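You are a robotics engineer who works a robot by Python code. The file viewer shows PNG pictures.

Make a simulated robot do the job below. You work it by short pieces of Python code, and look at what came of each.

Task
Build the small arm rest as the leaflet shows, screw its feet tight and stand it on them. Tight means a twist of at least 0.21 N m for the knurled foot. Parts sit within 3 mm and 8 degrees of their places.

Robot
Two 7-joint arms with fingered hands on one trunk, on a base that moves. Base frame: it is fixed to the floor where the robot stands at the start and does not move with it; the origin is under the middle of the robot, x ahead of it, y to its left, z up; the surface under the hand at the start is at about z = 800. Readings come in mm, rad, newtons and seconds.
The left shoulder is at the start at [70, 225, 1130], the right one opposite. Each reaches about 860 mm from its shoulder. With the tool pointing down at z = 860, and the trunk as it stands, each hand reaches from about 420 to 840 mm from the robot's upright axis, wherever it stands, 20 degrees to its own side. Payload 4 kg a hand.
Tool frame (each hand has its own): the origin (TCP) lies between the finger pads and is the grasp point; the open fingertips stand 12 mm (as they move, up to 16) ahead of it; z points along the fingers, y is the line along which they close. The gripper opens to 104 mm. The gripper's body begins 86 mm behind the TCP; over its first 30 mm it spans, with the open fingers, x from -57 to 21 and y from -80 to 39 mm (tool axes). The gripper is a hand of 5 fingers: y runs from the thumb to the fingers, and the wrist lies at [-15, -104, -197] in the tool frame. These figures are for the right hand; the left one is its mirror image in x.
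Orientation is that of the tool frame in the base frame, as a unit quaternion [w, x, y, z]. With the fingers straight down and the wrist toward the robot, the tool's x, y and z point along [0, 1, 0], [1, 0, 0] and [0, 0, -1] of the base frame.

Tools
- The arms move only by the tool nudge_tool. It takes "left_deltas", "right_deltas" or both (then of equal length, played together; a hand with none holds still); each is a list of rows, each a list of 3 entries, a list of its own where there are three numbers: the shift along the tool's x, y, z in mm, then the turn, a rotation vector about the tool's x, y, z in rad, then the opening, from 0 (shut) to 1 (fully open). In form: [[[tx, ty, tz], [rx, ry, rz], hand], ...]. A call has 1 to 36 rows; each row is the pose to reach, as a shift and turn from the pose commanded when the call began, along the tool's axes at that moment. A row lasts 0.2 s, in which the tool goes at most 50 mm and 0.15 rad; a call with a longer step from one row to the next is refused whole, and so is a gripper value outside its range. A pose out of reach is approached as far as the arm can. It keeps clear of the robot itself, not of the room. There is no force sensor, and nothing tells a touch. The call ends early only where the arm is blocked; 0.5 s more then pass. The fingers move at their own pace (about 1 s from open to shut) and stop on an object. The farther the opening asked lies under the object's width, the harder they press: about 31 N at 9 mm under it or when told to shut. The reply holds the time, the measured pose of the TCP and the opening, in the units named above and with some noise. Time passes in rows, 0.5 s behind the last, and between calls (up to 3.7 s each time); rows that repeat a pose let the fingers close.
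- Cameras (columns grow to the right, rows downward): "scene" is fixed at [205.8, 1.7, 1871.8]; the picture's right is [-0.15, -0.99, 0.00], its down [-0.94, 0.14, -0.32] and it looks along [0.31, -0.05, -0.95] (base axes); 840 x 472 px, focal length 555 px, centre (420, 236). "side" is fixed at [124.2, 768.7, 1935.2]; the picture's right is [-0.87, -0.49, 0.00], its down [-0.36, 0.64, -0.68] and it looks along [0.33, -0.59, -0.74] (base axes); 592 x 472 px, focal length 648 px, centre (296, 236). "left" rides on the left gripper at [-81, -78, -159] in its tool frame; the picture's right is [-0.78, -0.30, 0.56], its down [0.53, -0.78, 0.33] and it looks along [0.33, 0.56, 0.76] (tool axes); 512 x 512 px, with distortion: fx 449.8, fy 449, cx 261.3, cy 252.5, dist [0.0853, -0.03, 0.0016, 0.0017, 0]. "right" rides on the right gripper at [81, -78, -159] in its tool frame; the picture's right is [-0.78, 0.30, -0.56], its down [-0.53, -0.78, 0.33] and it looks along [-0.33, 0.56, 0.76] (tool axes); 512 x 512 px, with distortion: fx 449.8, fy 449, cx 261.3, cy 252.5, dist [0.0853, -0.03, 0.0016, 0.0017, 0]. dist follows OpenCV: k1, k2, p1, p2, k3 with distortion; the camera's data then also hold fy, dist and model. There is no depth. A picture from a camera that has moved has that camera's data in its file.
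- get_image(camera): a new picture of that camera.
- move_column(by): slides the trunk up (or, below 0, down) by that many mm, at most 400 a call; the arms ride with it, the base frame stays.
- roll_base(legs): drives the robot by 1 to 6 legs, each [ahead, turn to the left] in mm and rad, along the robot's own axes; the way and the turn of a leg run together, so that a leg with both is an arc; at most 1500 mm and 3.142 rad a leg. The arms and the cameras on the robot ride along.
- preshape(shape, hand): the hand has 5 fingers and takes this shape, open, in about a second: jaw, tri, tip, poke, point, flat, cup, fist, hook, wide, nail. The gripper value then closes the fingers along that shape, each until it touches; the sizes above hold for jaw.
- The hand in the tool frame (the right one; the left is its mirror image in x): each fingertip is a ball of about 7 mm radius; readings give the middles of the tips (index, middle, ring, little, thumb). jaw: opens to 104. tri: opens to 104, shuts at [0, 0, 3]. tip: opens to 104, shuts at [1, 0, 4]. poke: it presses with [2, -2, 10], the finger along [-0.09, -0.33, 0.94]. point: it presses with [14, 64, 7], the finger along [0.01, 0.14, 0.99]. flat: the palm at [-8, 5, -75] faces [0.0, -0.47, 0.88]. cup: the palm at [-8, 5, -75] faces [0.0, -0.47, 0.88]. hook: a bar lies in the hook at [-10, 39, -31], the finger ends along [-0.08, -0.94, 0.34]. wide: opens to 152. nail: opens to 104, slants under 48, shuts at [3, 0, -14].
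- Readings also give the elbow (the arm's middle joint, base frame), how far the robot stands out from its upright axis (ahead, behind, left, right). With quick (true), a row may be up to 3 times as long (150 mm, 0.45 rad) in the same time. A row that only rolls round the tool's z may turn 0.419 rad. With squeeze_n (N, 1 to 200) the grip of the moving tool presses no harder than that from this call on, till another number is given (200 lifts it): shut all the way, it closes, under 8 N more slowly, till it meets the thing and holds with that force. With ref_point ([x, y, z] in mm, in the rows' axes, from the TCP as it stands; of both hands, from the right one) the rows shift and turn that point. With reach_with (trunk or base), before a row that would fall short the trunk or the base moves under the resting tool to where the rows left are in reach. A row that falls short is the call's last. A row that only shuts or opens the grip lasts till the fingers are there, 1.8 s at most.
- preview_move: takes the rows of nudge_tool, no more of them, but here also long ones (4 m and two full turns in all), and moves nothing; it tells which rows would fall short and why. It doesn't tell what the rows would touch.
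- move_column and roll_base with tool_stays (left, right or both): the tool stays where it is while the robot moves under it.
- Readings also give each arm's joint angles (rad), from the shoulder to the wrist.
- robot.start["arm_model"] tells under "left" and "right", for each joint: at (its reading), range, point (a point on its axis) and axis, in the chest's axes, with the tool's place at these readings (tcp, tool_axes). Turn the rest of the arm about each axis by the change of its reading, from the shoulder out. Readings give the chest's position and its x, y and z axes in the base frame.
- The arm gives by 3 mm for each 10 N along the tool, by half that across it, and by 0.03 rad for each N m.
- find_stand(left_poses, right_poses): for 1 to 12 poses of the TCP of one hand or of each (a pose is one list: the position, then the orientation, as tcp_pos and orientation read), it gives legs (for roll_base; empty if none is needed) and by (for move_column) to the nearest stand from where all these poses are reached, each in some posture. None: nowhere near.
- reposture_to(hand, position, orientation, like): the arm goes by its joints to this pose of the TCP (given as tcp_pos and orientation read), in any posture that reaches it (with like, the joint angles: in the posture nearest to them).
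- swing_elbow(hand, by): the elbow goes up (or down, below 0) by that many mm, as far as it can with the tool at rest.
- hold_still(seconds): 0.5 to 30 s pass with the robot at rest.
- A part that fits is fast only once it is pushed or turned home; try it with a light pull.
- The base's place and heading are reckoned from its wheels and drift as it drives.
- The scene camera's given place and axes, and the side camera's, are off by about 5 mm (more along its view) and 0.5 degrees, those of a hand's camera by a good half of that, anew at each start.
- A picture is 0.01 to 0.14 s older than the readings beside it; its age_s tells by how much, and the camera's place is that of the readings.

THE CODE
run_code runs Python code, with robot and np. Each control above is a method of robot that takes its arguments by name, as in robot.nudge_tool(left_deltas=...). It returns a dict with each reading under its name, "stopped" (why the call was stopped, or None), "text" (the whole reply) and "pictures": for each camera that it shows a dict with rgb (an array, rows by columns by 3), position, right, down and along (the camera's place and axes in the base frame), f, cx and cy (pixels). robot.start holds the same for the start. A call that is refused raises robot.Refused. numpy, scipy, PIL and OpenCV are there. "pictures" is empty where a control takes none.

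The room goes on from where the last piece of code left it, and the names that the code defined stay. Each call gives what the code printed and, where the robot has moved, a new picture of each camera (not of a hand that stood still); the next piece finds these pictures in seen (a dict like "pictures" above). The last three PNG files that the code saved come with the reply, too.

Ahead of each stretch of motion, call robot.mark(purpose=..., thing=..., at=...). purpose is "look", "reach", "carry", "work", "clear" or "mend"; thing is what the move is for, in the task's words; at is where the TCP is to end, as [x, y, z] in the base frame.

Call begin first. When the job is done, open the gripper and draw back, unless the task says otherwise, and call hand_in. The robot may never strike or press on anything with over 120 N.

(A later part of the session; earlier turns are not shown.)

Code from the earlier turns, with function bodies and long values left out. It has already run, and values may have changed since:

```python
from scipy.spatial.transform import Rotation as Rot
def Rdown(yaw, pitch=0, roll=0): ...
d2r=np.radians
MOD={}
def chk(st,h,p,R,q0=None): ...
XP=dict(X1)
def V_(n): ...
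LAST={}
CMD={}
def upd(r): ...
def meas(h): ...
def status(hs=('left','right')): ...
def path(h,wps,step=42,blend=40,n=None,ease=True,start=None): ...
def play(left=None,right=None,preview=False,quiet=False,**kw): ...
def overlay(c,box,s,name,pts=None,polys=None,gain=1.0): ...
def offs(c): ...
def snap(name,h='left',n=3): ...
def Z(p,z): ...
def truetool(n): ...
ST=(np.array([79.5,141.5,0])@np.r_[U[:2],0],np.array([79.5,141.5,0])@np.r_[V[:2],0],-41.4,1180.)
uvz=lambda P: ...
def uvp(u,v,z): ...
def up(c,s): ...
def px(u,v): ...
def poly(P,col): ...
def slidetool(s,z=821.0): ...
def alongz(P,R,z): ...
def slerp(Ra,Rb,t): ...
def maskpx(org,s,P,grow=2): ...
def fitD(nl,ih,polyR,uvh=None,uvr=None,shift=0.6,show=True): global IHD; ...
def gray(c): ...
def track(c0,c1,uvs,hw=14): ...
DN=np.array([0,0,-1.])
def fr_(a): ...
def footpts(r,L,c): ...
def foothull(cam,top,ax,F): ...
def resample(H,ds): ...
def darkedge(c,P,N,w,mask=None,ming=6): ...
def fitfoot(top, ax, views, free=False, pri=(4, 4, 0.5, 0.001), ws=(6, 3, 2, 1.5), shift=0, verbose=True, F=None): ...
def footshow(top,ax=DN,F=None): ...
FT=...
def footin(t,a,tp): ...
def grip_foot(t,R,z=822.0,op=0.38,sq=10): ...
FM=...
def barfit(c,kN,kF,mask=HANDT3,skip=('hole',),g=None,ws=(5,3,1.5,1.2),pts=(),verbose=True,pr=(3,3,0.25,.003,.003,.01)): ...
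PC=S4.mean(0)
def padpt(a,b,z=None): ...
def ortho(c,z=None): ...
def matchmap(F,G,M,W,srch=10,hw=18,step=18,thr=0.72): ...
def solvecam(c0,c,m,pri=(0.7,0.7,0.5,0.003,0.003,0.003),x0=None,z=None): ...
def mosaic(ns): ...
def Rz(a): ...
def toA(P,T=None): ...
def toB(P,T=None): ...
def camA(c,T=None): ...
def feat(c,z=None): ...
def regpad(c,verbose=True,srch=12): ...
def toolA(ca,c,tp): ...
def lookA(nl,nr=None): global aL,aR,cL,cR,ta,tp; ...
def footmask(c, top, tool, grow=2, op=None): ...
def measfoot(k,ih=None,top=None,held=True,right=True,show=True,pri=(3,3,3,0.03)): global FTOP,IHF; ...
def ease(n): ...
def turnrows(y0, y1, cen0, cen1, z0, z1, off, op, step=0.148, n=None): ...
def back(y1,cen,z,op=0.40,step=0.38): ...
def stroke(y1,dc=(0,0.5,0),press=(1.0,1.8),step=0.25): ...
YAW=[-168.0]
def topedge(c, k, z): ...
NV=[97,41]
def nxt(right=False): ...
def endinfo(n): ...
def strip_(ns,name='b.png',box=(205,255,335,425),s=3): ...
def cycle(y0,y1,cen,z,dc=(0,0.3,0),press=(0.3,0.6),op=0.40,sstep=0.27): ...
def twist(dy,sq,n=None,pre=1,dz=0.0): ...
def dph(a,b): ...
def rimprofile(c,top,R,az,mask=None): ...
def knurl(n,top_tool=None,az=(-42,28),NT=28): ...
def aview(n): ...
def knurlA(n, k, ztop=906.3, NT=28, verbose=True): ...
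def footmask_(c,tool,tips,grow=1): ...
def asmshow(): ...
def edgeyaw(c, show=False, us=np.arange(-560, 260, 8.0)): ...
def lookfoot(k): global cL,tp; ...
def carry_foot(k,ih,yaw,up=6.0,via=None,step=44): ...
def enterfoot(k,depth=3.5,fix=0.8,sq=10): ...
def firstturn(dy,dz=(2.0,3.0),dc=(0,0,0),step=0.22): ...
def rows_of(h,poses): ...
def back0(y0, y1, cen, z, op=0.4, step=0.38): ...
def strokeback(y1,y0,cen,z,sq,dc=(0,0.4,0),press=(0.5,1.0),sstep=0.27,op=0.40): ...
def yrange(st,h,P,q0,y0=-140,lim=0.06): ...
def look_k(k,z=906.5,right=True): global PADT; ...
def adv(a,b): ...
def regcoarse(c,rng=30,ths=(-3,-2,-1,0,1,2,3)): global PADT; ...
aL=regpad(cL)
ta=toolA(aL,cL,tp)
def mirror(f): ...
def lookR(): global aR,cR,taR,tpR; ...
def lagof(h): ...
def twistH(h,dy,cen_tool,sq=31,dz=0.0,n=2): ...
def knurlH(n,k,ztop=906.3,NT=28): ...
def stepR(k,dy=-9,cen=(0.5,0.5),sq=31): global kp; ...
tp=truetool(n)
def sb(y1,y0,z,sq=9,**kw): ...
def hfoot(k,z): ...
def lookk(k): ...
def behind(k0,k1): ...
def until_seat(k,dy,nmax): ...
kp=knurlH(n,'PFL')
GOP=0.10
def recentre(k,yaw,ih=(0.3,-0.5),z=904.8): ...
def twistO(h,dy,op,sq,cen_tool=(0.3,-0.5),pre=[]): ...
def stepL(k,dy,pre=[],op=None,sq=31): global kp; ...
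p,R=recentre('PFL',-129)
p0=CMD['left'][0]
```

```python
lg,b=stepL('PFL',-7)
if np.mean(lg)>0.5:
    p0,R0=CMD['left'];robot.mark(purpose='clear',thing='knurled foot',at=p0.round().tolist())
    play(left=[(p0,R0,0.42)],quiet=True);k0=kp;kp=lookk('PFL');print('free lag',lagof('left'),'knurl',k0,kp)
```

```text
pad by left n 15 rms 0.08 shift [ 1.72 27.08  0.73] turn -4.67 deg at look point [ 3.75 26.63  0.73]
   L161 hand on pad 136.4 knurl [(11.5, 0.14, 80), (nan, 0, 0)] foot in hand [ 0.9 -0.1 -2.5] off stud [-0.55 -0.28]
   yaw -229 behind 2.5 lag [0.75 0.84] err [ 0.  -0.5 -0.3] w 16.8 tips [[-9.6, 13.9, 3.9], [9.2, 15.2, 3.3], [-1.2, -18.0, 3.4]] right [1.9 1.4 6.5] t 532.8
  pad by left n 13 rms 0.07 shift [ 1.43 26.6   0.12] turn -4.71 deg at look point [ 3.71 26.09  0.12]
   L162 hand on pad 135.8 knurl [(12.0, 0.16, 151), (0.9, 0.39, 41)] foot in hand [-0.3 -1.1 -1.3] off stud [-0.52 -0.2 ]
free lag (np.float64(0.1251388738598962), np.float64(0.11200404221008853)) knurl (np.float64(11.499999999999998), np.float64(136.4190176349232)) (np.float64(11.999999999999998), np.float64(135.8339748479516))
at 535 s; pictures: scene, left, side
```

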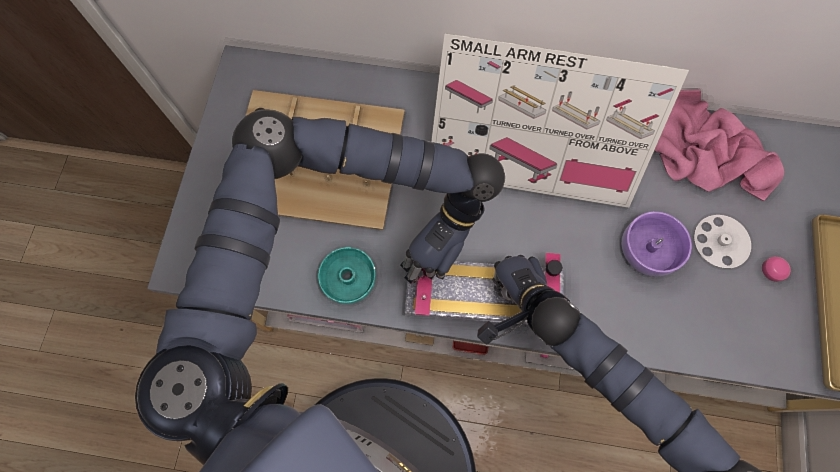

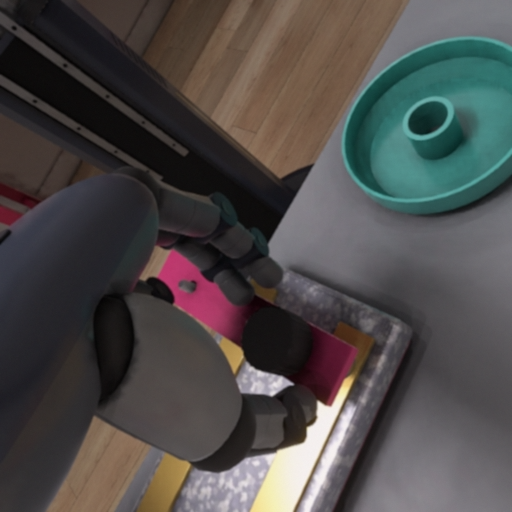

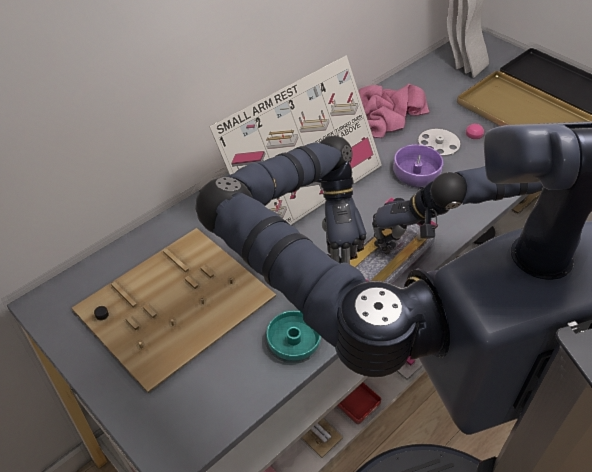

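```python
PADT=np.array([1.5,26.8,d2r(-4.7)])
PN_=toB(XP['PNL_top']);print(PN_,uvz(PN_),uvz(toB(PC)))
print({k:np.round(v,2).tolist() if not isinstance(v,(dict,)) else v for k,v in MOD['left'].items()})
q10=np.array([1.609, 0.499, -1.855, 2.206, 1.112, -1.897, 2.601]);qm=np.array([1.686, 0.988, -1.988, 2.026, 1.936, -0.716, -0.754])
for du,dv,hd,cz in[(0,0,-41.4,1180),(0,0,-41.4,1080),(0,0,-41.4,1280),(20,-45,-41.4,1180),(30,-68,-41.4,1180),(0,0,-30,1180),(0,0,-20,1180)]:
    st=(ST[0]+du,ST[1]+dv,hd,cz);print(st,yrange(st,'left',Z(PN_,906),qm,y0=-130))
```

```text
[418.69 -27.36 899.21] [ 96.5 408.3 899.2] [-15.2 452.7 899.2]
{'p': [[69.8, 154.9, 0.1], [69.8, 224.9, 0.1], [106.0, 311.3, -32.2], [207.7, 508.8, -98.6], [273.2, 455.3, -43.0], [378.6, 316.2, 75.2], [411.7, 316.2, 31.3]], 'a': [[0.0, -1.0, -0.0], [0.67, 0.0, 0.75], [-0.37, -0.87, 0.33], [0.33, -0.45, -0.83], [-0.5, 0.66, -0.56], [-0.53, -0.74, -0.4], [-0.6, 0.0, 0.8]], 'q': [0.84, 1.06, -0.4, 2.18, 1.06, -1.72, 0.73], 'lo': [-1.15, -0.4, -2.57, 0.03, -2.86, -2.01, -3.0], 'hi': [2.97, 2.57, 2.57, 2.51, 2.86, 2.01, 3.0], 't': [483.1, 301.2, -122.0], 'R': [[-0.0, 1.0, 0.0], [1.0, 0.0, -0.0], [-0.0, 0.0, -1.0]]}
(np.float64(158.5675), np.float64(34.5425), -41.4, 1180) [(-100, 3, 0.11), (-310, 6, 0.29)]
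(np.float64(158.5675), np.float64(34.5425), -41.4, 1080) [(-100, 3, 0.07), (-300, 6, 0.26)]
(np.float64(158.5675), np.float64(34.5425), -41.4, 1280) [(20, 1, 0.15), (-310, 6, 0.42)]
(np.float64(178.5675), np.float64(-10.457500000000003), -41.4, 1180) [(20, 6, 0.13), (-290, 6, 0.46)]
(np.float64(188.5675), np.float64(-33.4575), -41.4, 1180) [(30, 6, 0.21), (-280, 6, 0.56)]
(np.float64(158.5675), np.float64(34.5425), -30, 1180) [(20, 6, 0.13), (-290, 6, 0.45)]
(np.float64(158.5675), np.float64(34.5425), -20, 1180) [(30, 6, 0.26), (-280, 6, 0.61)]
at 535 s; pictures: none, as the robot has not moved
```

```python
def Rtilt(yaw,th):
    # top-down at this yaw, then turned about the closing axis; th>0 points the fingers to the right
    R=Rdown(d2r(yaw));return Rot.from_rotvec(-R[:,1]*d2r(th)).as_matrix()@R
print(Rtilt(0,90).round(2))
def flipposes(h1,HU,HV,hy,d=65,fin=(-15,490),fy=-17):
    s=1 if h1=='left' else -1;y0=-12.3
    g=toB(padpt(-s*d,0,816));Hh=uvp(HU,HV,800+150+d+8);A=[]
    for f in np.linspace(0,1,7):
        th=90*f;L=150+d;z=800+8*min(1,3*f)+L*np.sin(d2r(th))+15*np.cos(d2r(th));A.append((Z(g*(1-f)+Hh*f,z),Rtilt(y0+(hy-y0)*f,s*th)))
    A.append((A[-1][0]-A[-1][1][:,2]*140,A[-1][1]))
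    R2=Rtilt(hy,-s*90);P2=Hh-[0,0,d];B=[(P2-R2[:,2]*80,R2),(P2,R2)]
    for f in np.linspace(0,1,7)[1:]:
        B.append((Z(P2*(1-f)+uvp(*fin,0)*f,P2[2]+25*np.sin(np.pi*f)-30*f),Rtilt(hy+(fy-hy)*f,-s*90*(1-f))))
    B.append((uvp(*fin,891),Rdown(d2r(fy))))
    return A,B
Q0={'left':np.array([1.2,1.0,-1.5,1.9,0.9,-1.2,1.2]),'right':np.array([1.2,0.62,-1.6,1.93,0.85,-0.87,0.6])}
def evalseq(st,h,S,q=None):
    q=Q0[h] if q is None else q;w=(9,0,0);em=0
    for i,(p,R) in enumerate(S):
        e,q,mg,el=chk(st,h,p,R,q);em=max(em,e)
        if mg.min()<w[0]: w=(round(float(mg.min()),2),int(mg.argmin()),i)
    return round(em,1),w
for hd,cz,HU,HV,hy in[(-41.4,1280,-30,500,-30),(-41.4,1180,-30,500,-30),(-30,1180,20,520,-25),(-20,1180,50,520,-17),(-30,1240,20,520,-25)]:
    st=(ST[0],ST[1],hd,cz)
    for h1 in('left','right'):
        A,B=flipposes(h1,HU,HV,hy);h2='right' if h1=='left' else 'left'
        print(hd,cz,h1,evalseq(st,h1,A),evalseq(st,h2,B[::-1]))
    print('   press',[ (y,evalseq(st,'right',[(toB(padpt(-20,0,840)),Rdown(d2r(y)))])) for y in(30,50)],'F1',evalseq(st,'left',[(Z(FT['F1'],821),Rdown(d2r(-17)))]),yrange(st,'left',Z(PN_,906),qm,y0=-130))
```

```text
[[ 0.  1.  0.]
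 [ 0.  0. -1.]
 [-1.  0. -0.]]
-41.4 1280 left (np.float64(0.0), (0.35, 5, 0)) (np.float64(0.0), (0.62, 3, 2))
-41.4 1280 right (np.float64(0.0), (0.59, 3, 2)) (np.float64(0.0), (0.33, 5, 0))
   press [(30, (np.float64(0.0), (0.85, 3, 0))), (50, (np.float64(0.0), (0.89, 1, 0)))] F1 (np.float64(0.0), (1.05, 3, 0)) [(20, 1, 0.15), (-310, 6, 0.42)]
-41.4 1180 left (np.float64(0.0), (0.22, 3, 4)) (np.float64(0.0), (0.52, 3, 2))
-41.4 1180 right (np.float64(0.0), (0.45, 3, 2)) (np.float64(0.0), (0.23, 3, 4))
   press [(30, (np.float64(0.0), (0.66, 3, 0))), (50, (np.float64(0.0), (0.8, 3, 0)))] F1 (np.float64(0.0), (1.14, 2, 0)) [(-100, 3, 0.11), (-310, 6, 0.29)]
-30 1180 left (np.float64(0.0), (0.24, 1, 0)) (np.float64(0.0), (0.36, 3, 2))
-30 1180 right (np.float64(0.0), (0.32, 3, 2)) (np.float64(0.0), (0.36, 3, 4))
   press [(30, (np.float64(0.0), (0.49, 3, 0))), (50, (np.float64(0.0), (0.62, 3, 0)))] F1 (np.float64(0.0), (1.14, 3, 0)) [(20, 6, 0.13), (-290, 6, 0.45)]
-20 1180 left (np.float64(0.0), (0.06, 1, 0)) (np.float64(0.0), (0.22, 3, 1))
-20 1180 right (np.float64(0.0), (0.2, 3, 2)) (np.float64(0.0), (0.27, 1, 1))
   press [(30, (np.float64(0.0), (0.35, 3, 0))), (50, (np.float64(0.0), (0.48, 3, 0)))] F1 (np.float64(0.0), (0.94, 3, 0)) [(30, 6, 0.26), (-280, 6, 0.61)]
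-30 1240 left (np.float64(0.0), (0.24, 1, 0)) (np.float64(0.0), (0.41, 3, 2))
-30 1240 right (np.float64(0.0), (0.4, 3, 2)) (np.float64(0.0), (0.37, 5, 0))
   press [(30, (np.float64(0.0), (0.59, 3, 0))), (50, (np.float64(0.0), (0.72, 3, 0)))] F1 (np.float64(0.0), (1.01, 3, 0)) [(20, 6, 0.21), (-290, 6, 0.52)]
at 535 s; pictures: none, as the robot has not moved
```

```python
robot.mark(purpose='clear',thing='knurled foot',at=(CMD['left'][0]+[0,0,110]).round().tolist())
z0=LAST['chest position'][2]
r=upd(robot.move_column(by=110));print(r['stopped'],z0,LAST['chest position'])
for h in('left','right'):
    CMD[h]=(CMD[h][0]+[0,0,110],CMD[h][1])
ST=(ST[0],ST[1],ST[2],1290.0)
status();print(np.array(LAST['right_fingertips']))
```

```text
None 1186.9 [80.9, 141.2, 1296.7]
t 537.6 stopped None chest [80.9, 141.2, 1296.7]
left [ 488.1  -43.1 1013.9] yaw 131.11 zaxis [ 0.  0. -1.] err [ 0.72 -2.06 -0.9 ] [0.    0.    0.002] w 43.8 elbow [595.0, 164.3, 1294.5] q [1.588, 0.475, -1.852, 1.567, 2.105, -1.689, -2.225]
right [ 423.3 -180.3  944.5] yaw 10.23 zaxis [-0.003 -0.003 -1.   ] err [-0.43  0.86  0.5 ] [-0.0031  0.0026  0.004 ] w 0.0 elbow [67.0, -376.4, 1196.1] q [1.21, 0.613, -1.635, 1.923, 0.845, -0.86, 0.6]
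[[  7.1  -0.7   2.7]
 [-10.1 -11.7  -4.9]
 [-24.2  -4.5 -64.7]
 [-37.2  -6.2 -70.4]
 [  0.1  22.7  -9.4]]
at 538 s; pictures: scene, right, left, side
```

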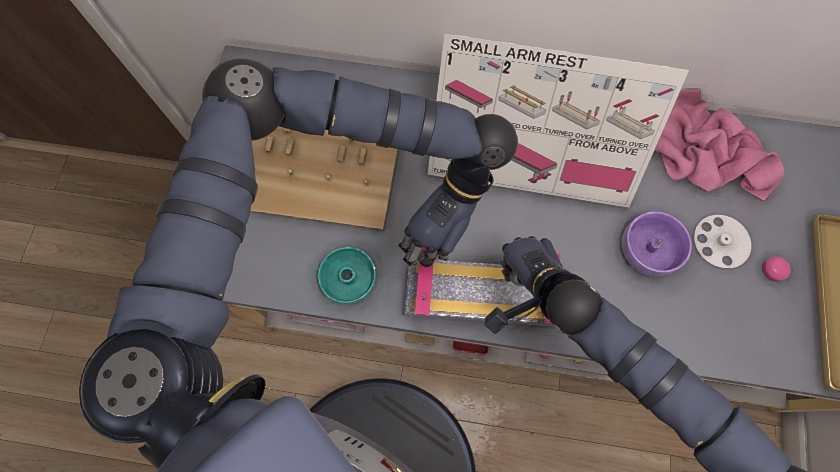

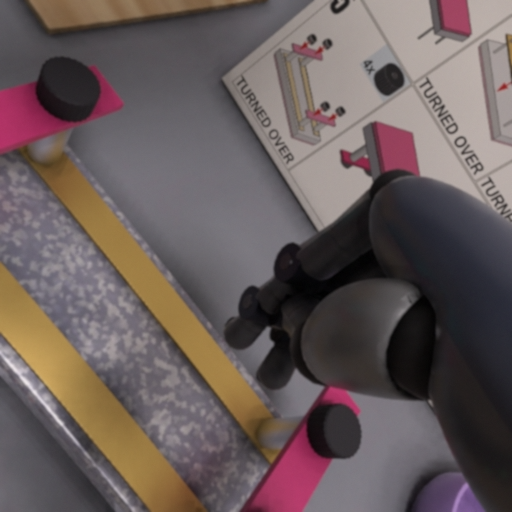

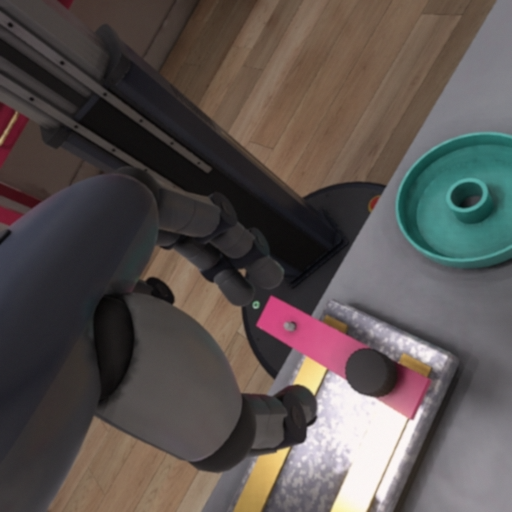

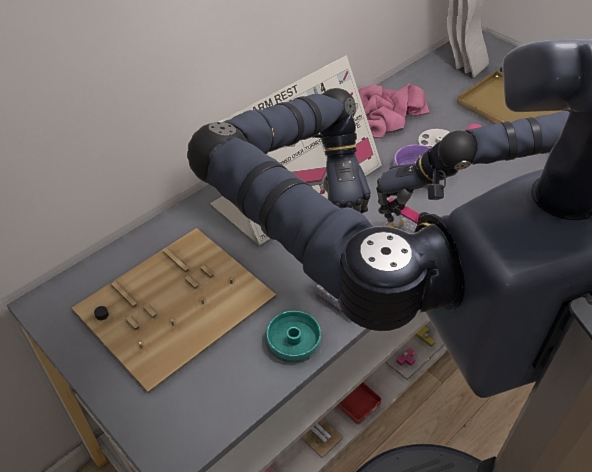

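```python
p0,R0=CMD['left'];H=Z(FT['F1'],848)
psL=path('left',[(np.array([690,95,965.]),Rdown(d2r(-125)),0.40),(H+[-10,-8,45],Rdown(d2r(-25)),0.38),(H,Rdown(d2r(-17)),0.38)],step=48,blend=30)
PR=toB(padpt(-20,0,834));Rr=Rdown(d2r(50));p0,R0=CMD['right']
n=len(psL)
psR=path('right',[(Z(PR,935),Rdown(d2r(45)),0.2),(Z(PR,905),Rr,0.2)],n=18,blend=10)
psR=[(p,R,0.9 if i<9 else 0.2) for i,(p,R,o) in enumerate(psR)]
print(n);r=play(left=psL,right=psR,preview=True)
if 'every row is in reach' in r['text']:
    robot.mark(purpose='reach',thing='knurled foot',at=H.round().tolist())
    play(left=psL,right=psR,squeeze_n=200)
    print(np.array(LAST['right_fingertips']),np.array(LAST['left_fingertips']))
    t,a=lookfoot('F1')
```

```text
27
27 rows: every row is in reach
left fingertips at the last pose, as now bent (base frame): [[904.0, 245.0, 844.0], [909.0, 261.0, 844.0], [879.0, 287.0, 904.0], [882.0, 299.0, 910.0], [850.0, 270.0, 845.0]]
right fingertips at the last pose, as now bent (base frame): [[419.0, -165.0, 905.0], [424.0, -182.0, 912.0], [440.0, -186.0, 971.0], [448.0, -195.0, 977.0], [440.0, -151.0, 916.0]]
t 544.1 stopped None chest [78.6, 141.8, 1296.3]
left [877.7 260.8 847. ] yaw -17.09 zaxis [-0.002 -0.004 -1.   ] err [-0.9 -1.7 -1. ] [-0.004   0.002  -0.0015] w 40.9 elbow [575.4, 409.3, 1252.8] q [1.292, 1.213, -2.098, 1.122, 1.234, -0.239, 0.822]
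right [ 423.5 -167.   906.2] yaw 49.76 zaxis [-0.001 -0.002 -1.   ] err [-0.71 -0.23  1.2 ] [-0.0019  0.0007 -0.0042] w 19.6 elbow [94.1, -368.0, 1196.1] q [1.236, 0.522, -1.716, 1.632, 1.625, -0.719, -0.625]
[[  9.1  17.3   3.6]
 [ -7.2  17.8   4.1]
 [-25.   -6.6 -55.2]
 [-36.   -7.8 -61.6]
 [ -0.2 -18.2   3.7]] [[ -8.1  27.2   3.8]
 [ 10.   27.5   3.6]
 [ 25.3  -6.5 -54.8]
 [ 37.5  -8.3 -61.9]
 [ -1.1 -28.6   3. ]]
campose [877.47 260.73 847.43] yaw -17.17 minus cmd [-1.13 -1.77 -0.57] [-0.0031  0.0007 -0.0029]
 foot [879.13 262.91 822.76] axis [-0.  0. -1.]  [(48, 0.0, 0.19)] sd [0.14 0.08 0.26 0.   0.  ] shift []
  foot in hand [ 2.64  0.93 24.66] axis [ 0. -0.  1.]
at 544 s; pictures: scene, right, left, side, a.png
```

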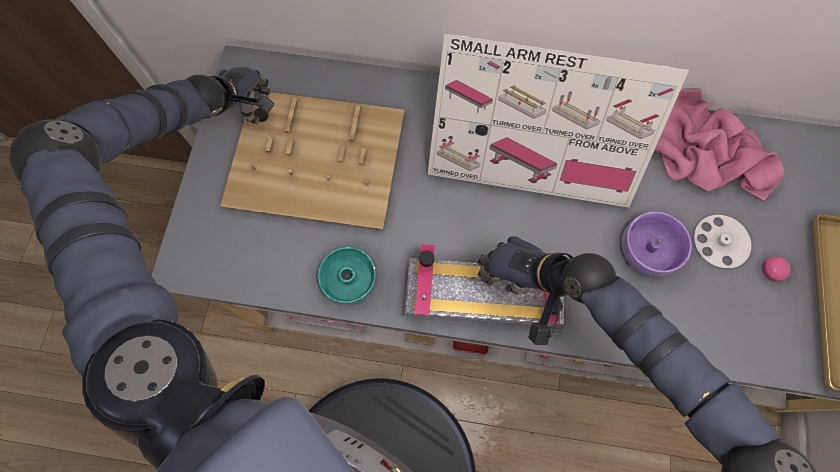

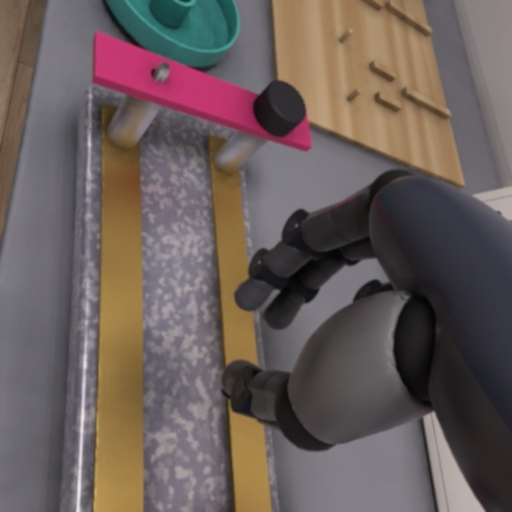

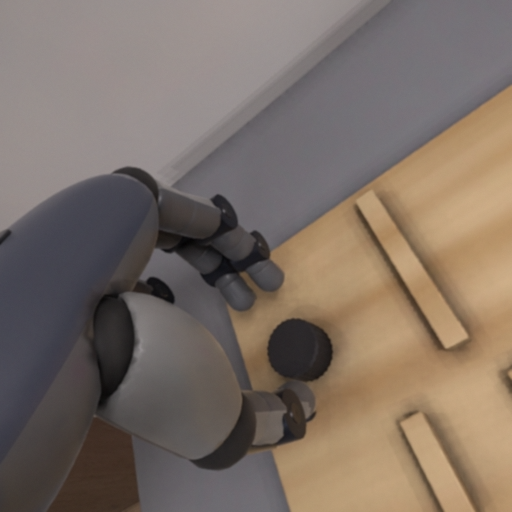

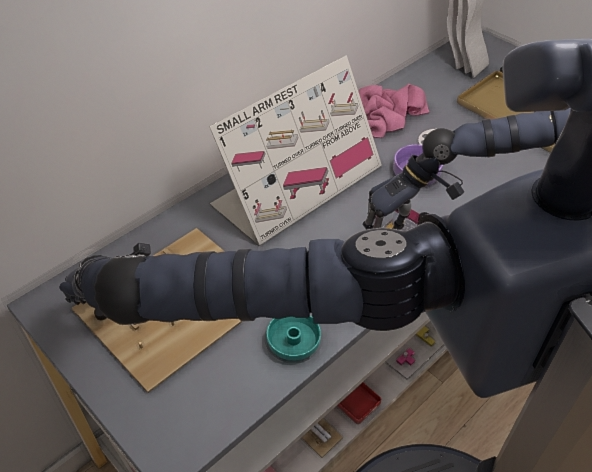

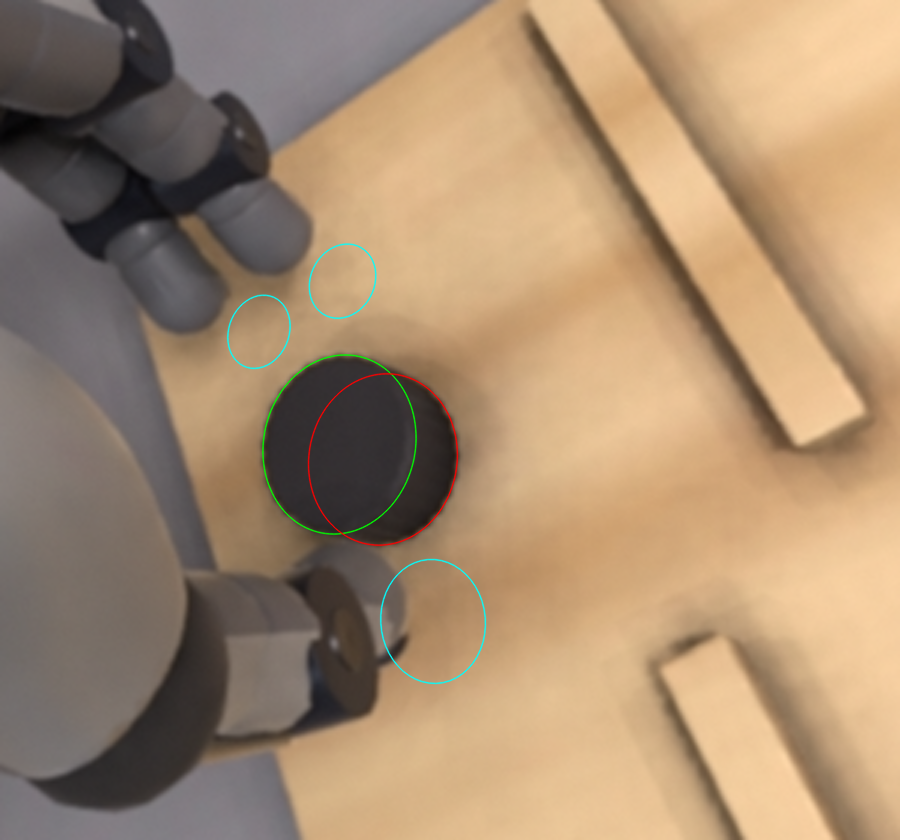

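```python
R=tp[1];robot.mark(purpose='reach',thing='knurled foot',at=Z(t,821.7).round().tolist())
grip_foot(t-0.3*R[:,0],R,z=821.7)
print(np.array(LAST['left_fingertips']),LAST['left_grip_width'])
n='L%d'%NV[0];NV[0]+=1;c=snap(n);offs(c);cL=V_(n);tp=truetool(n)
t,a=fitfoot(t,DN,[(cL,FM,0.3)],pri=(3,3,0.3,0.03));IHF=footin(t,a,tp)
overlay(cL,(180,220,400,440),4,'a.png',polys=footshow(t,a),gain=1.5);
n=lookR()
```

```text
shift [  2.04   1.74 -25.73]
t 546.3 stopped None chest [78.9, 141.7, 1296.3]
left [881.5 262.4 821.8] yaw -17.09 zaxis [-0.002 -0.004 -1.   ] err [ 0.86 -1.84 -0.47] [-0.004   0.002  -0.0015] w 20.6 elbow [578.6, 395.0, 1237.1] q [1.222, 1.152, -2.105, 1.03, 1.309, -0.175, 0.789]
[[ -9.3  15.    4. ]
 [  9.1  14.7   3.6]
 [ 24.6  -6.7 -56.8]
 [ 35.6  -7.9 -63.1]
 [ -0.5 -21.7   2.7]] 20.6
campose [880.24 262.13 822.44] yaw -17.08 minus cmd [-0.41 -2.11  0.17] [-0.0035  0.0012 -0.0013]
 foot [879.27 262.35 823.18] axis [ 0.03  0.01 -1.  ]  [(37, 0.15, 0.24)] sd [0.26 0.2  0.25 0.03 0.02] shift []
  foot in hand [-0.08 -0.99 -0.74] axis [0.02 0.02 1.  ]
  pad by right n 152 rms 0.11 shift [ 0.74 26.66  0.89] turn -4.65 deg at look point [ 3.27 26.21  0.89]
at 546 s; pictures: scene, left, side, a.png
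```

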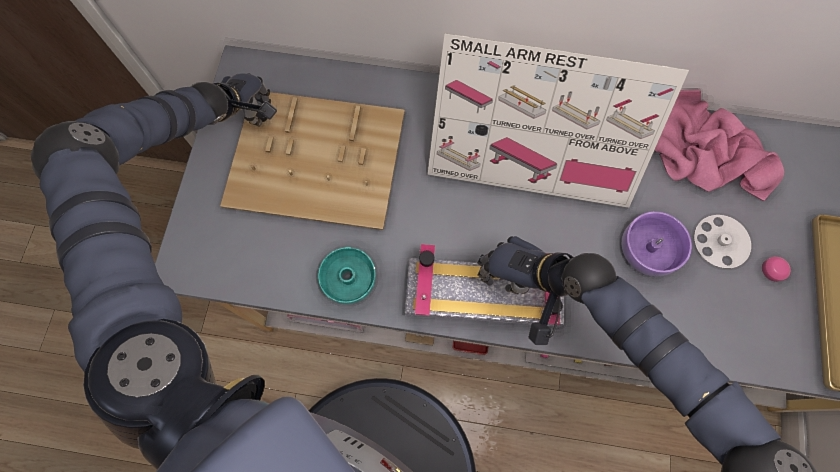

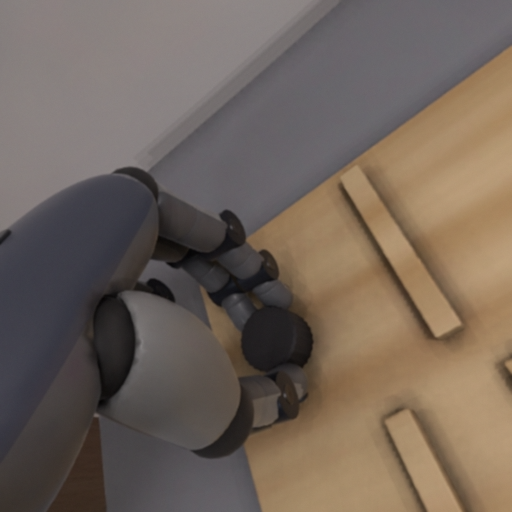

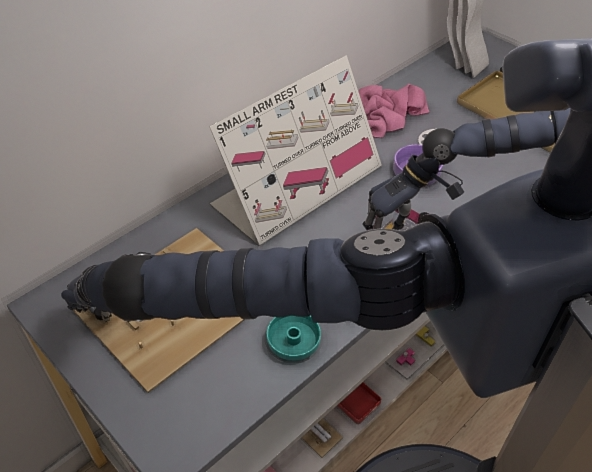

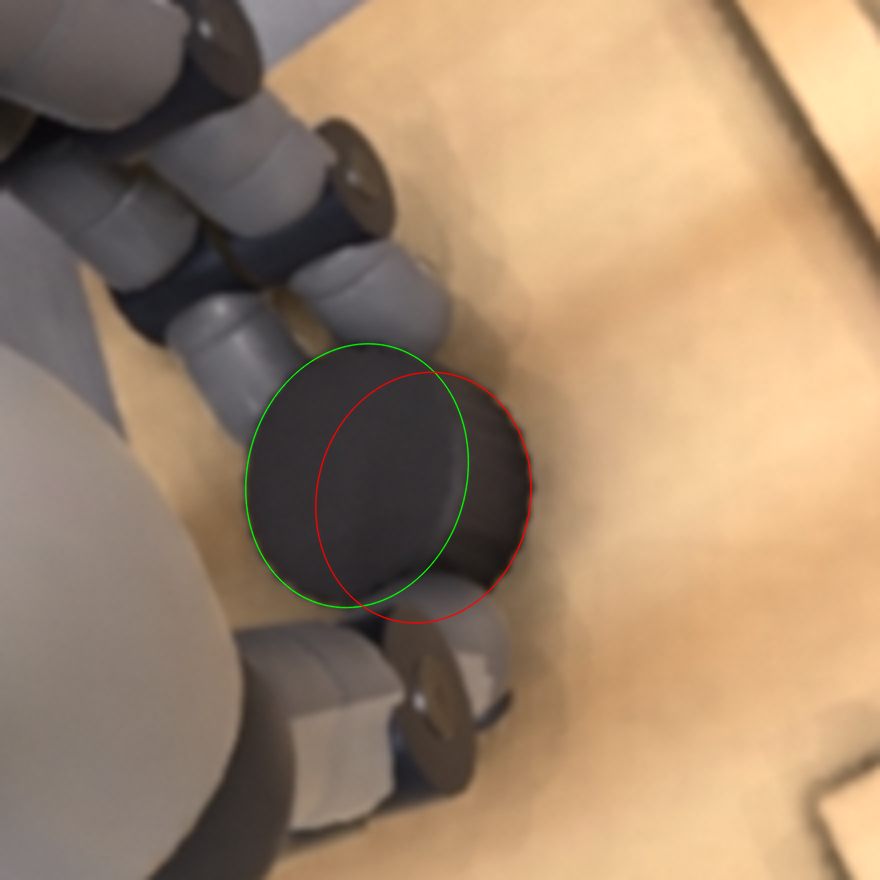

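```python
PADT=np.array([1.2,26.8,d2r(-4.67)])
IH0=(np.array([-0.3,-0.8,-1.4]),np.array([0,0,1.]))
R=Rdown(d2r(5));ph=toB(XP['PNL_top'])+[0,0,16.1+6]-R@IH0[0];p0,R0=CMD['left']
psL=path('left',[(p0+[0,0,40],None,0.0),(uvp(290,540,935),Rdown(d2r(-8)),0.0),(ph+[6,16,24],R,0.0),(ph,R,0.0)],step=42,blend=30)
n=len(psL);PR=toB(padpt(-20,0,834))
psR=path('right',[(Z(PR,850),Rr,0.2)],n=n-4)+[(Z(PR,z),Rr,0.2) for z in(845,841,837.5,835)]
for a,b in zip(psL,psR): print(a[0].round(),uvz(a[0]).round(),b[0].round())
r=play(left=psL,right=psR,preview=True)
keep=CMD['left']
q=np.array(LAST['left_joint angles'])
for p in psL: e,q,mg,el=chk(ST,'left',p[0],p[1],q)
print(q.round(2),mg.round(2),yrange(ST,'left',ph-[0,0,14],q,y0=5))
```

```text
[881. 264. 845.] [511. 764. 845.] [ 424. -167.  902.]
[855. 251. 869.] [490. 744. 869.] [ 424. -167.  897.]
[820. 233. 878.] [463. 716. 878.] [ 424. -167.  892.]
[785. 214. 887.] [435. 687. 887.] [ 424. -167.  887.]
[749. 196. 896.] [407. 659. 896.] [ 424. -167.  882.]
[714. 178. 906.] [379. 631. 906.] [ 424. -167.  877.]
[679. 159. 915.] [351. 602. 915.] [ 424. -167.  871.]
[644. 141. 924.] [323. 574. 924.] [ 424. -167.  866.]
[608. 122. 932.] [295. 546. 932.] [ 424. -167.  861.]
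[575. 100. 936.] [264. 520. 936.] [ 424. -167.  856.]
[542.  75. 938.] [231. 496. 938.] [ 424. -167.  852.]
[509.  51. 940.] [198. 472. 940.] [ 424. -167.  850.]
[476.  27. 941.] [165. 448. 941.] [ 424. -167.  845.]
[444.   3. 943.] [133. 423. 943.] [ 424. -167.  841.]
[422. -18. 933.] [106. 409. 933.] [ 424. -167.  838.]
[419. -27. 920.] [ 97. 409. 920.] [ 424. -167.  835.]
16 rows: every row is in reach
left fingertips at the last pose, as now bent (base frame): [[435.0, -35.0, 916.0], [433.0, -17.0, 916.0], [410.0, -3.0, 977.0], [408.0, 8.0, 983.0], [398.0, -29.0, 917.0]]
right fingertips at the last pose, as now bent (base frame): [[428.0, -148.0, 833.0], [441.0, -159.0, 833.0], [438.0, -188.0, 892.0], [446.0, -196.0, 899.0], [412.0, -180.0, 834.0]]
[ 1.33  0.33 -1.99  2.17  0.85 -1.91  2.75] [1.64 0.73 0.58 0.35 2.01 0.1  0.25] [(15, 6, 0.37), (-245, 5, 0.17)]
at 546 s; pictures: scene, side
```

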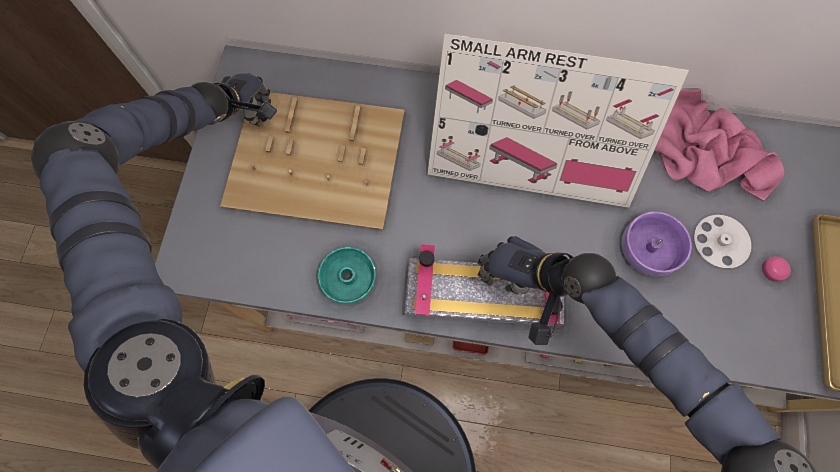

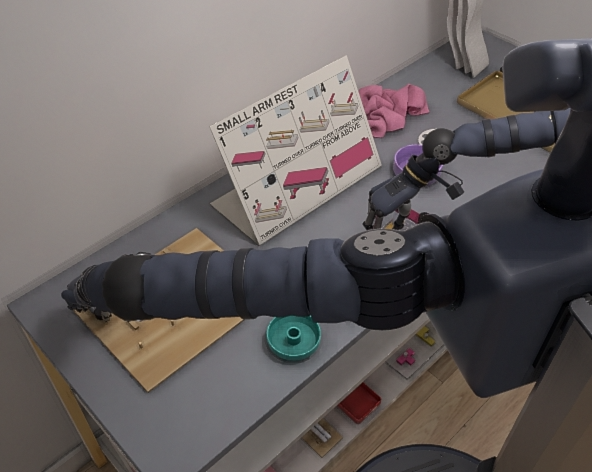

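```python
R=Rdown(d2r(-5));ph=toB(XP['PNL_top'])+[0,0,16.1+6]-R@IH0[0];p0,R0=CMD['left']
psL=path('left',[(p0+[0,0,40],None,0.0),(uvp(290,540,935),Rdown(d2r(-12)),0.0),(ph+[6,16,24],R,0.0),(ph,R,0.0)],n=16,blend=30)
robot.mark(purpose='carry',thing='knurled foot',at=ph.round().tolist())
play(left=psL,right=psR)
print(np.array(LAST['left_fingertips'])[[0,1,4]],np.array(LAST['right_fingertips'])[[0,1,4]])
IHF=IH0;nxt(True);PADT=aL['T'].copy()
t,a=measfoot('PNL',right=False,pri=(3,3,0.4,0.05));print(IHF)
```

```text
t 550.7 stopped None chest [77.9, 143.0, 1296.4]
left [418.2 -26.9 920.7] yaw -5.11 zaxis [ 0.004 -0.004 -1.   ] err [-0.95  0.24  0.79] [-0.0044 -0.0041 -0.0018] w 19.4 elbow [568.9, 167.6, 1169.5] q [1.173, 0.426, -1.885, 2.208, 0.599, -1.951, 2.47]
right [ 424.7 -165.2  843.3] yaw 50.12 zaxis [ 0.001 -0.004 -1.   ] err [0.78 1.57 8.3 ] [-0.0044 -0.0005  0.0021] w 21.6 elbow [100.0, -350.0, 1160.8] q [1.126, 0.466, -1.735, 1.485, 1.637, -0.654, -0.757]
[[ -7.5  15.5   4. ]
 [  9.8  13.7   3.8]
 [  0.6 -19.2   3.2]] [[  7.6  17.3   4.3]
 [ -8.9  16.9   3.6]
 [ -0.1 -18.8   3.8]]
  pad by left n 70 rms 0.09 shift [ 2.47 27.54  0.24] turn -4.58 deg at look point [ 8.01 26.55  0.24]
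  pad by right n 78 rms 0.12 shift [ 1.35 27.67  0.71] turn -4.70 deg at look point [ 5.92 26.92  0.71]
 foot [405.51 -56.55 921.69] axis [ 0.02  0.02 -1.  ]  [(30, 0.05, 0.2)] sd [0.32 0.26 0.29 0.04 0.02] shift []
  foot in hand [-0.83 -1.03 -1.56] axis [0.03 0.02 1.  ]
  bottom centre minus stud tip [-1.51 -0.79  6.38]  gap to bar 14.69
(array([-0.83, -1.03, -1.56]), array([0.03, 0.02, 1.  ]))
at 551 s; pictures: scene, right, left, side, a.png
```

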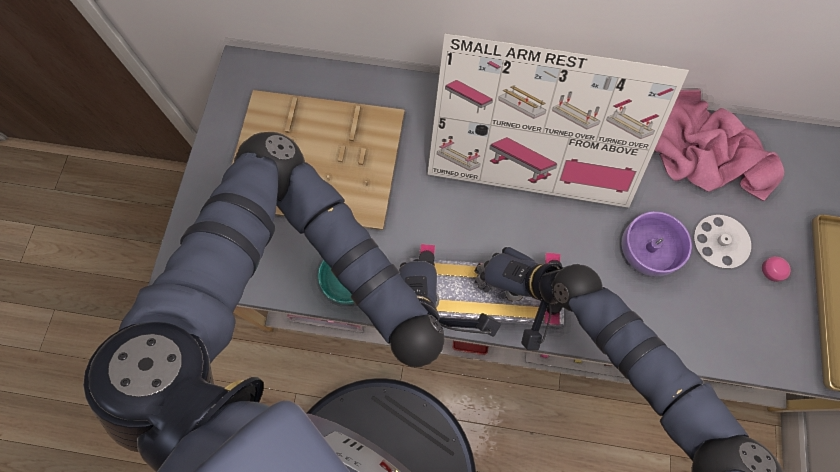

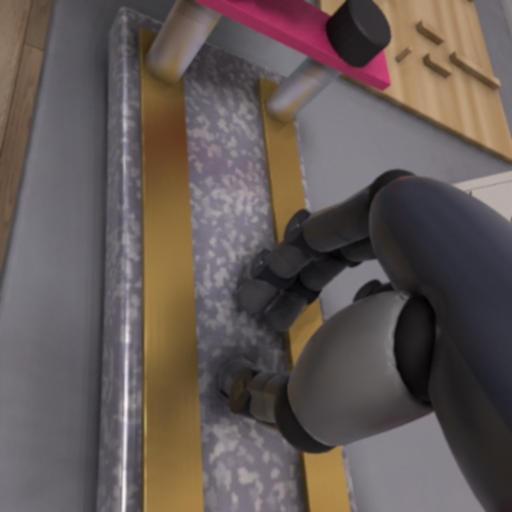

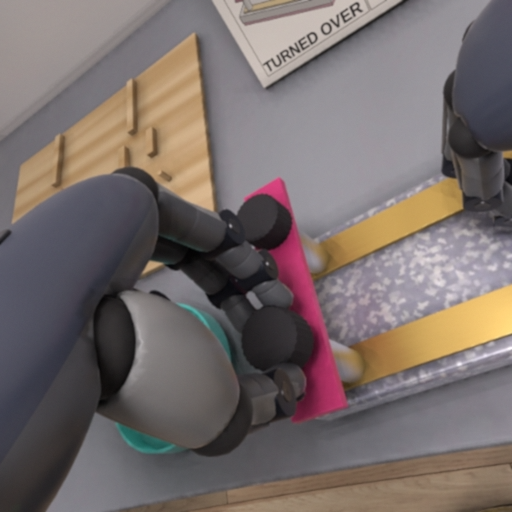

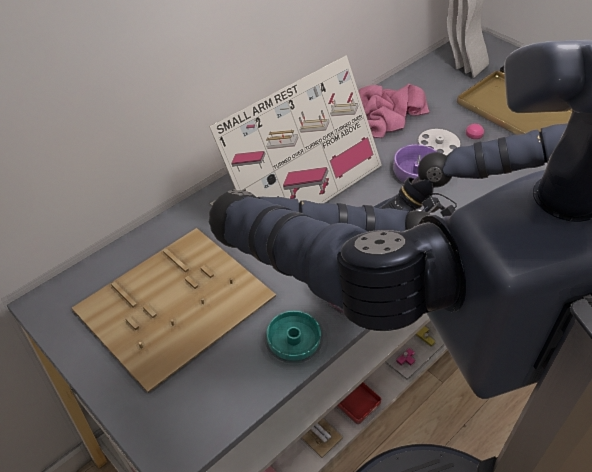

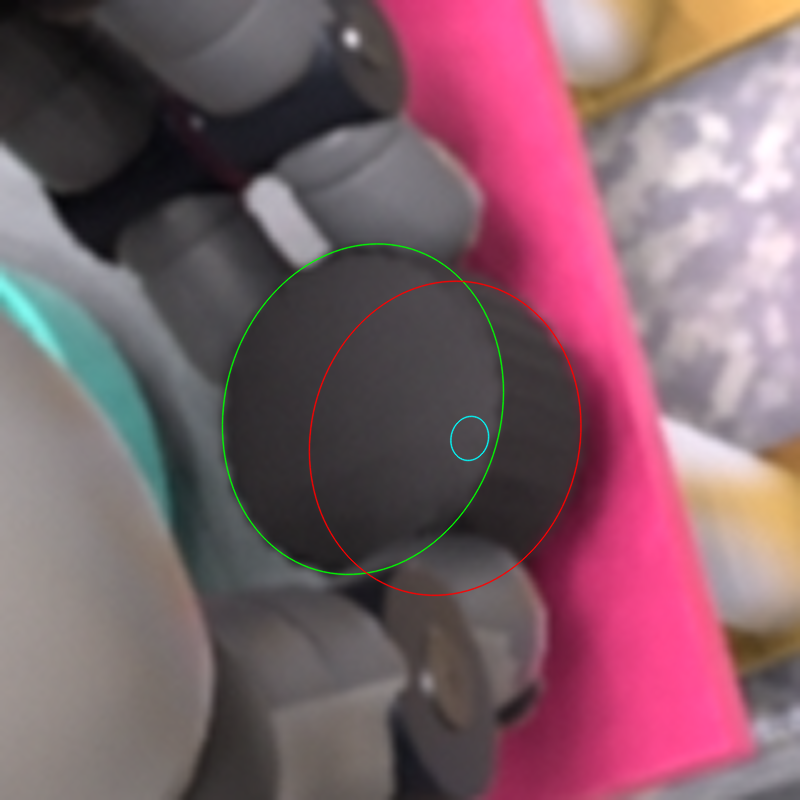

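```python
robot.mark(purpose='carry',thing='knurled foot',at=(toB(XP['PNL_top'])+[0,0,11]).round().tolist())
enterfoot('PNL',3.5)
print(np.array(LAST['left_fingertips'])[[0,1,4]],LAST['left_grip_width'])
nxt();ih=IHF;t,a=measfoot('PNL',top=Z(XP['PNL_top'],912.0),right=False,pri=(1,1,0.8,0.03));print(ih,IHF,tp[0]-CMD['left'][0])
```

```text
t 552.2 stopped None chest [78.5, 143.2, 1297.3]
left [420.  -26.6 910.6] yaw -4.95 zaxis [-0.018 -0.019 -1.   ] err [-0.73 -0.51  0.6 ] [-0.001  -0.0029  0.001 ] w 19.9 elbow [572.1, 172.7, 1171.2] q [1.169, 0.445, -1.908, 2.199, 0.576, -1.899, 2.478]
[[ -7.5  15.5   4. ]
 [  9.1  13.5   3.3]
 [  0.2 -19.4   2.9]] 19.9
  pad by left n 68 rms 0.07 shift [ 3.18 27.17  0.15] turn -4.54 deg at look point [ 8.56 26.2   0.15]
 foot [405.64 -56.44 912.24] axis [-0.04  0.01 -1.  ]  [(30, 0.15, 0.66)] sd [0.32 0.27 0.66 0.03 0.02] shift []
  foot in hand [-2.06 -2.39 -1.59] axis [ 0.03 -0.03  1.  ]
  bottom centre minus stud tip [-2.47 -0.9  -3.05]  gap to bar 5.24
(array([-0.83, -1.03, -1.56]), array([0.03, 0.02, 1.  ])) (array([-2.06, -2.39, -1.59]), array([ 0.03, -0.03,  1.  ])) [-0.   -0.06  0.71]
at 552 s; pictures: scene, left, side, a.png
```

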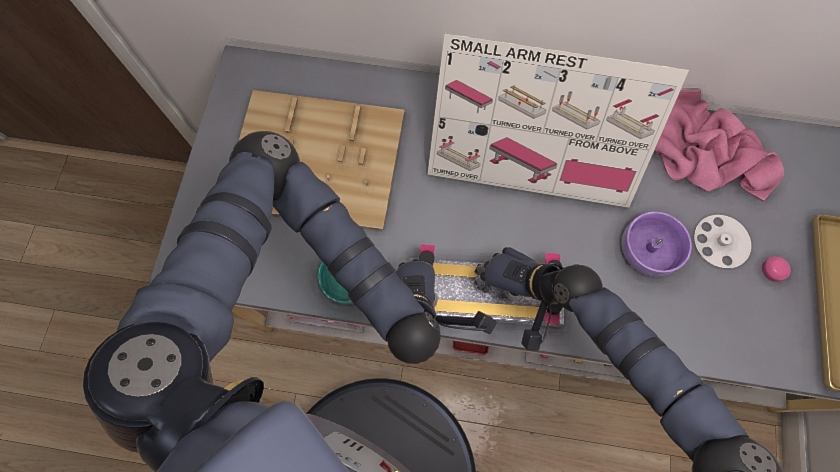

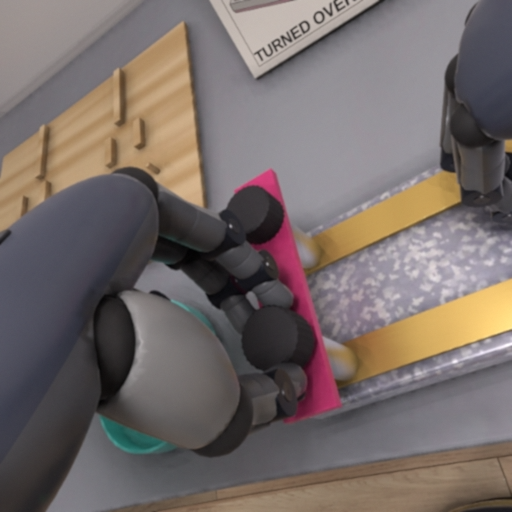

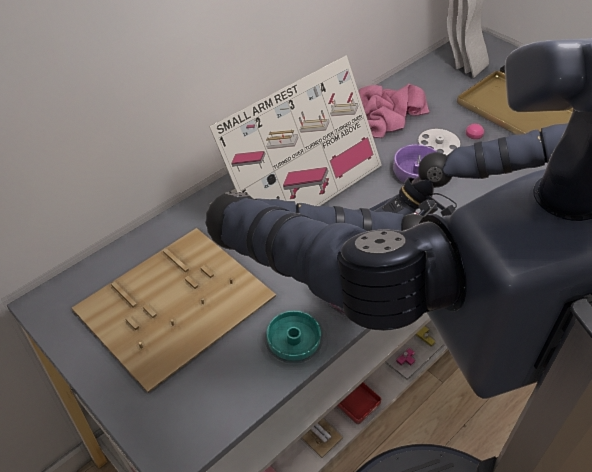

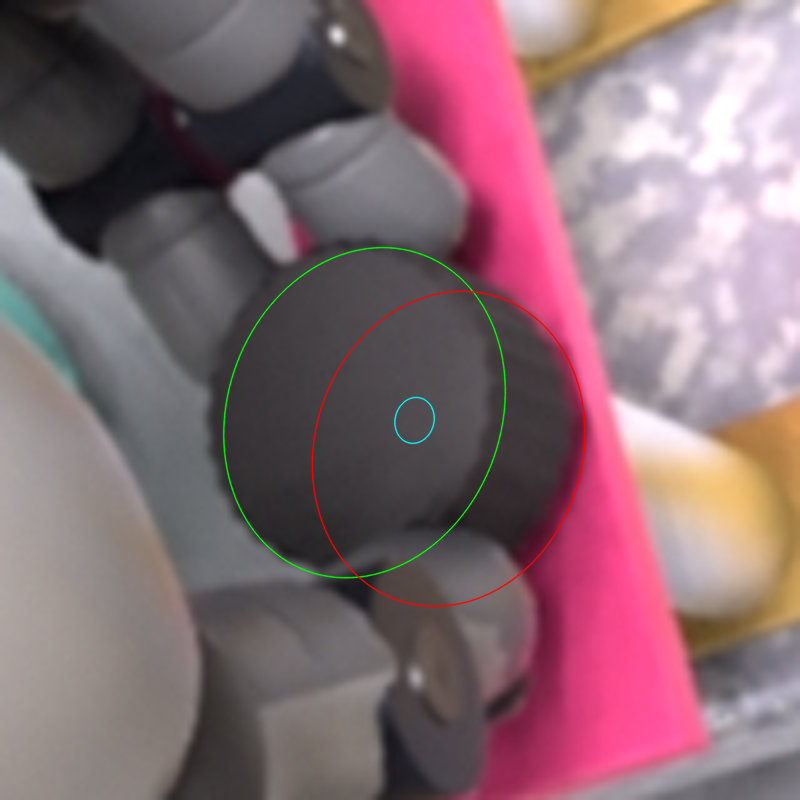

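```python
t,a=fitfoot(ta[0]+ta[1]@np.array([-0.3,-0.6,-1.8]),ta[1]@ih[1],[(aL,FM,0.3)],pri=(2,2,0.4,0.04),ws=(3,2,1.5));IHF=footin(t,a,ta);print(t+16.1*a-XP['PNL_top'])
overlay(aL,(220,280,340,400),6,'a.png',polys=footshow(t,a),gain=2.0)
ps,c0=firstturn(-265,dz=(2.6,3.6),dc=(0,0,0));print(len(ps),c0,toB(XP['PNL_top'],aL['T']))
r=play(left=ps,preview=True)
```

```text
foot [406.54 -55.82 912.71] axis [ 0.02  0.02 -1.  ]  [(25, 0.09, 0.26)] sd [0.34 0.27 0.31 0.03 0.02] shift []
  foot in hand [-1.44 -1.51 -2.07] axis [0.04 0.03 1.  ]
[-0.59 -0.08 -2.6 ]
23 [419.26 -27.17 904.14] [420.04 -27.02 899.21]
23 rows: every row is in reach
left fingertips at the last pose, as now bent (base frame): [[426.0, -12.0, 903.0], [409.0, -13.0, 903.0], [391.0, -29.0, 972.0], [379.0, -31.0, 977.0], [418.0, -46.0, 904.0]]
at 552 s; pictures: scene, side, a.png
```

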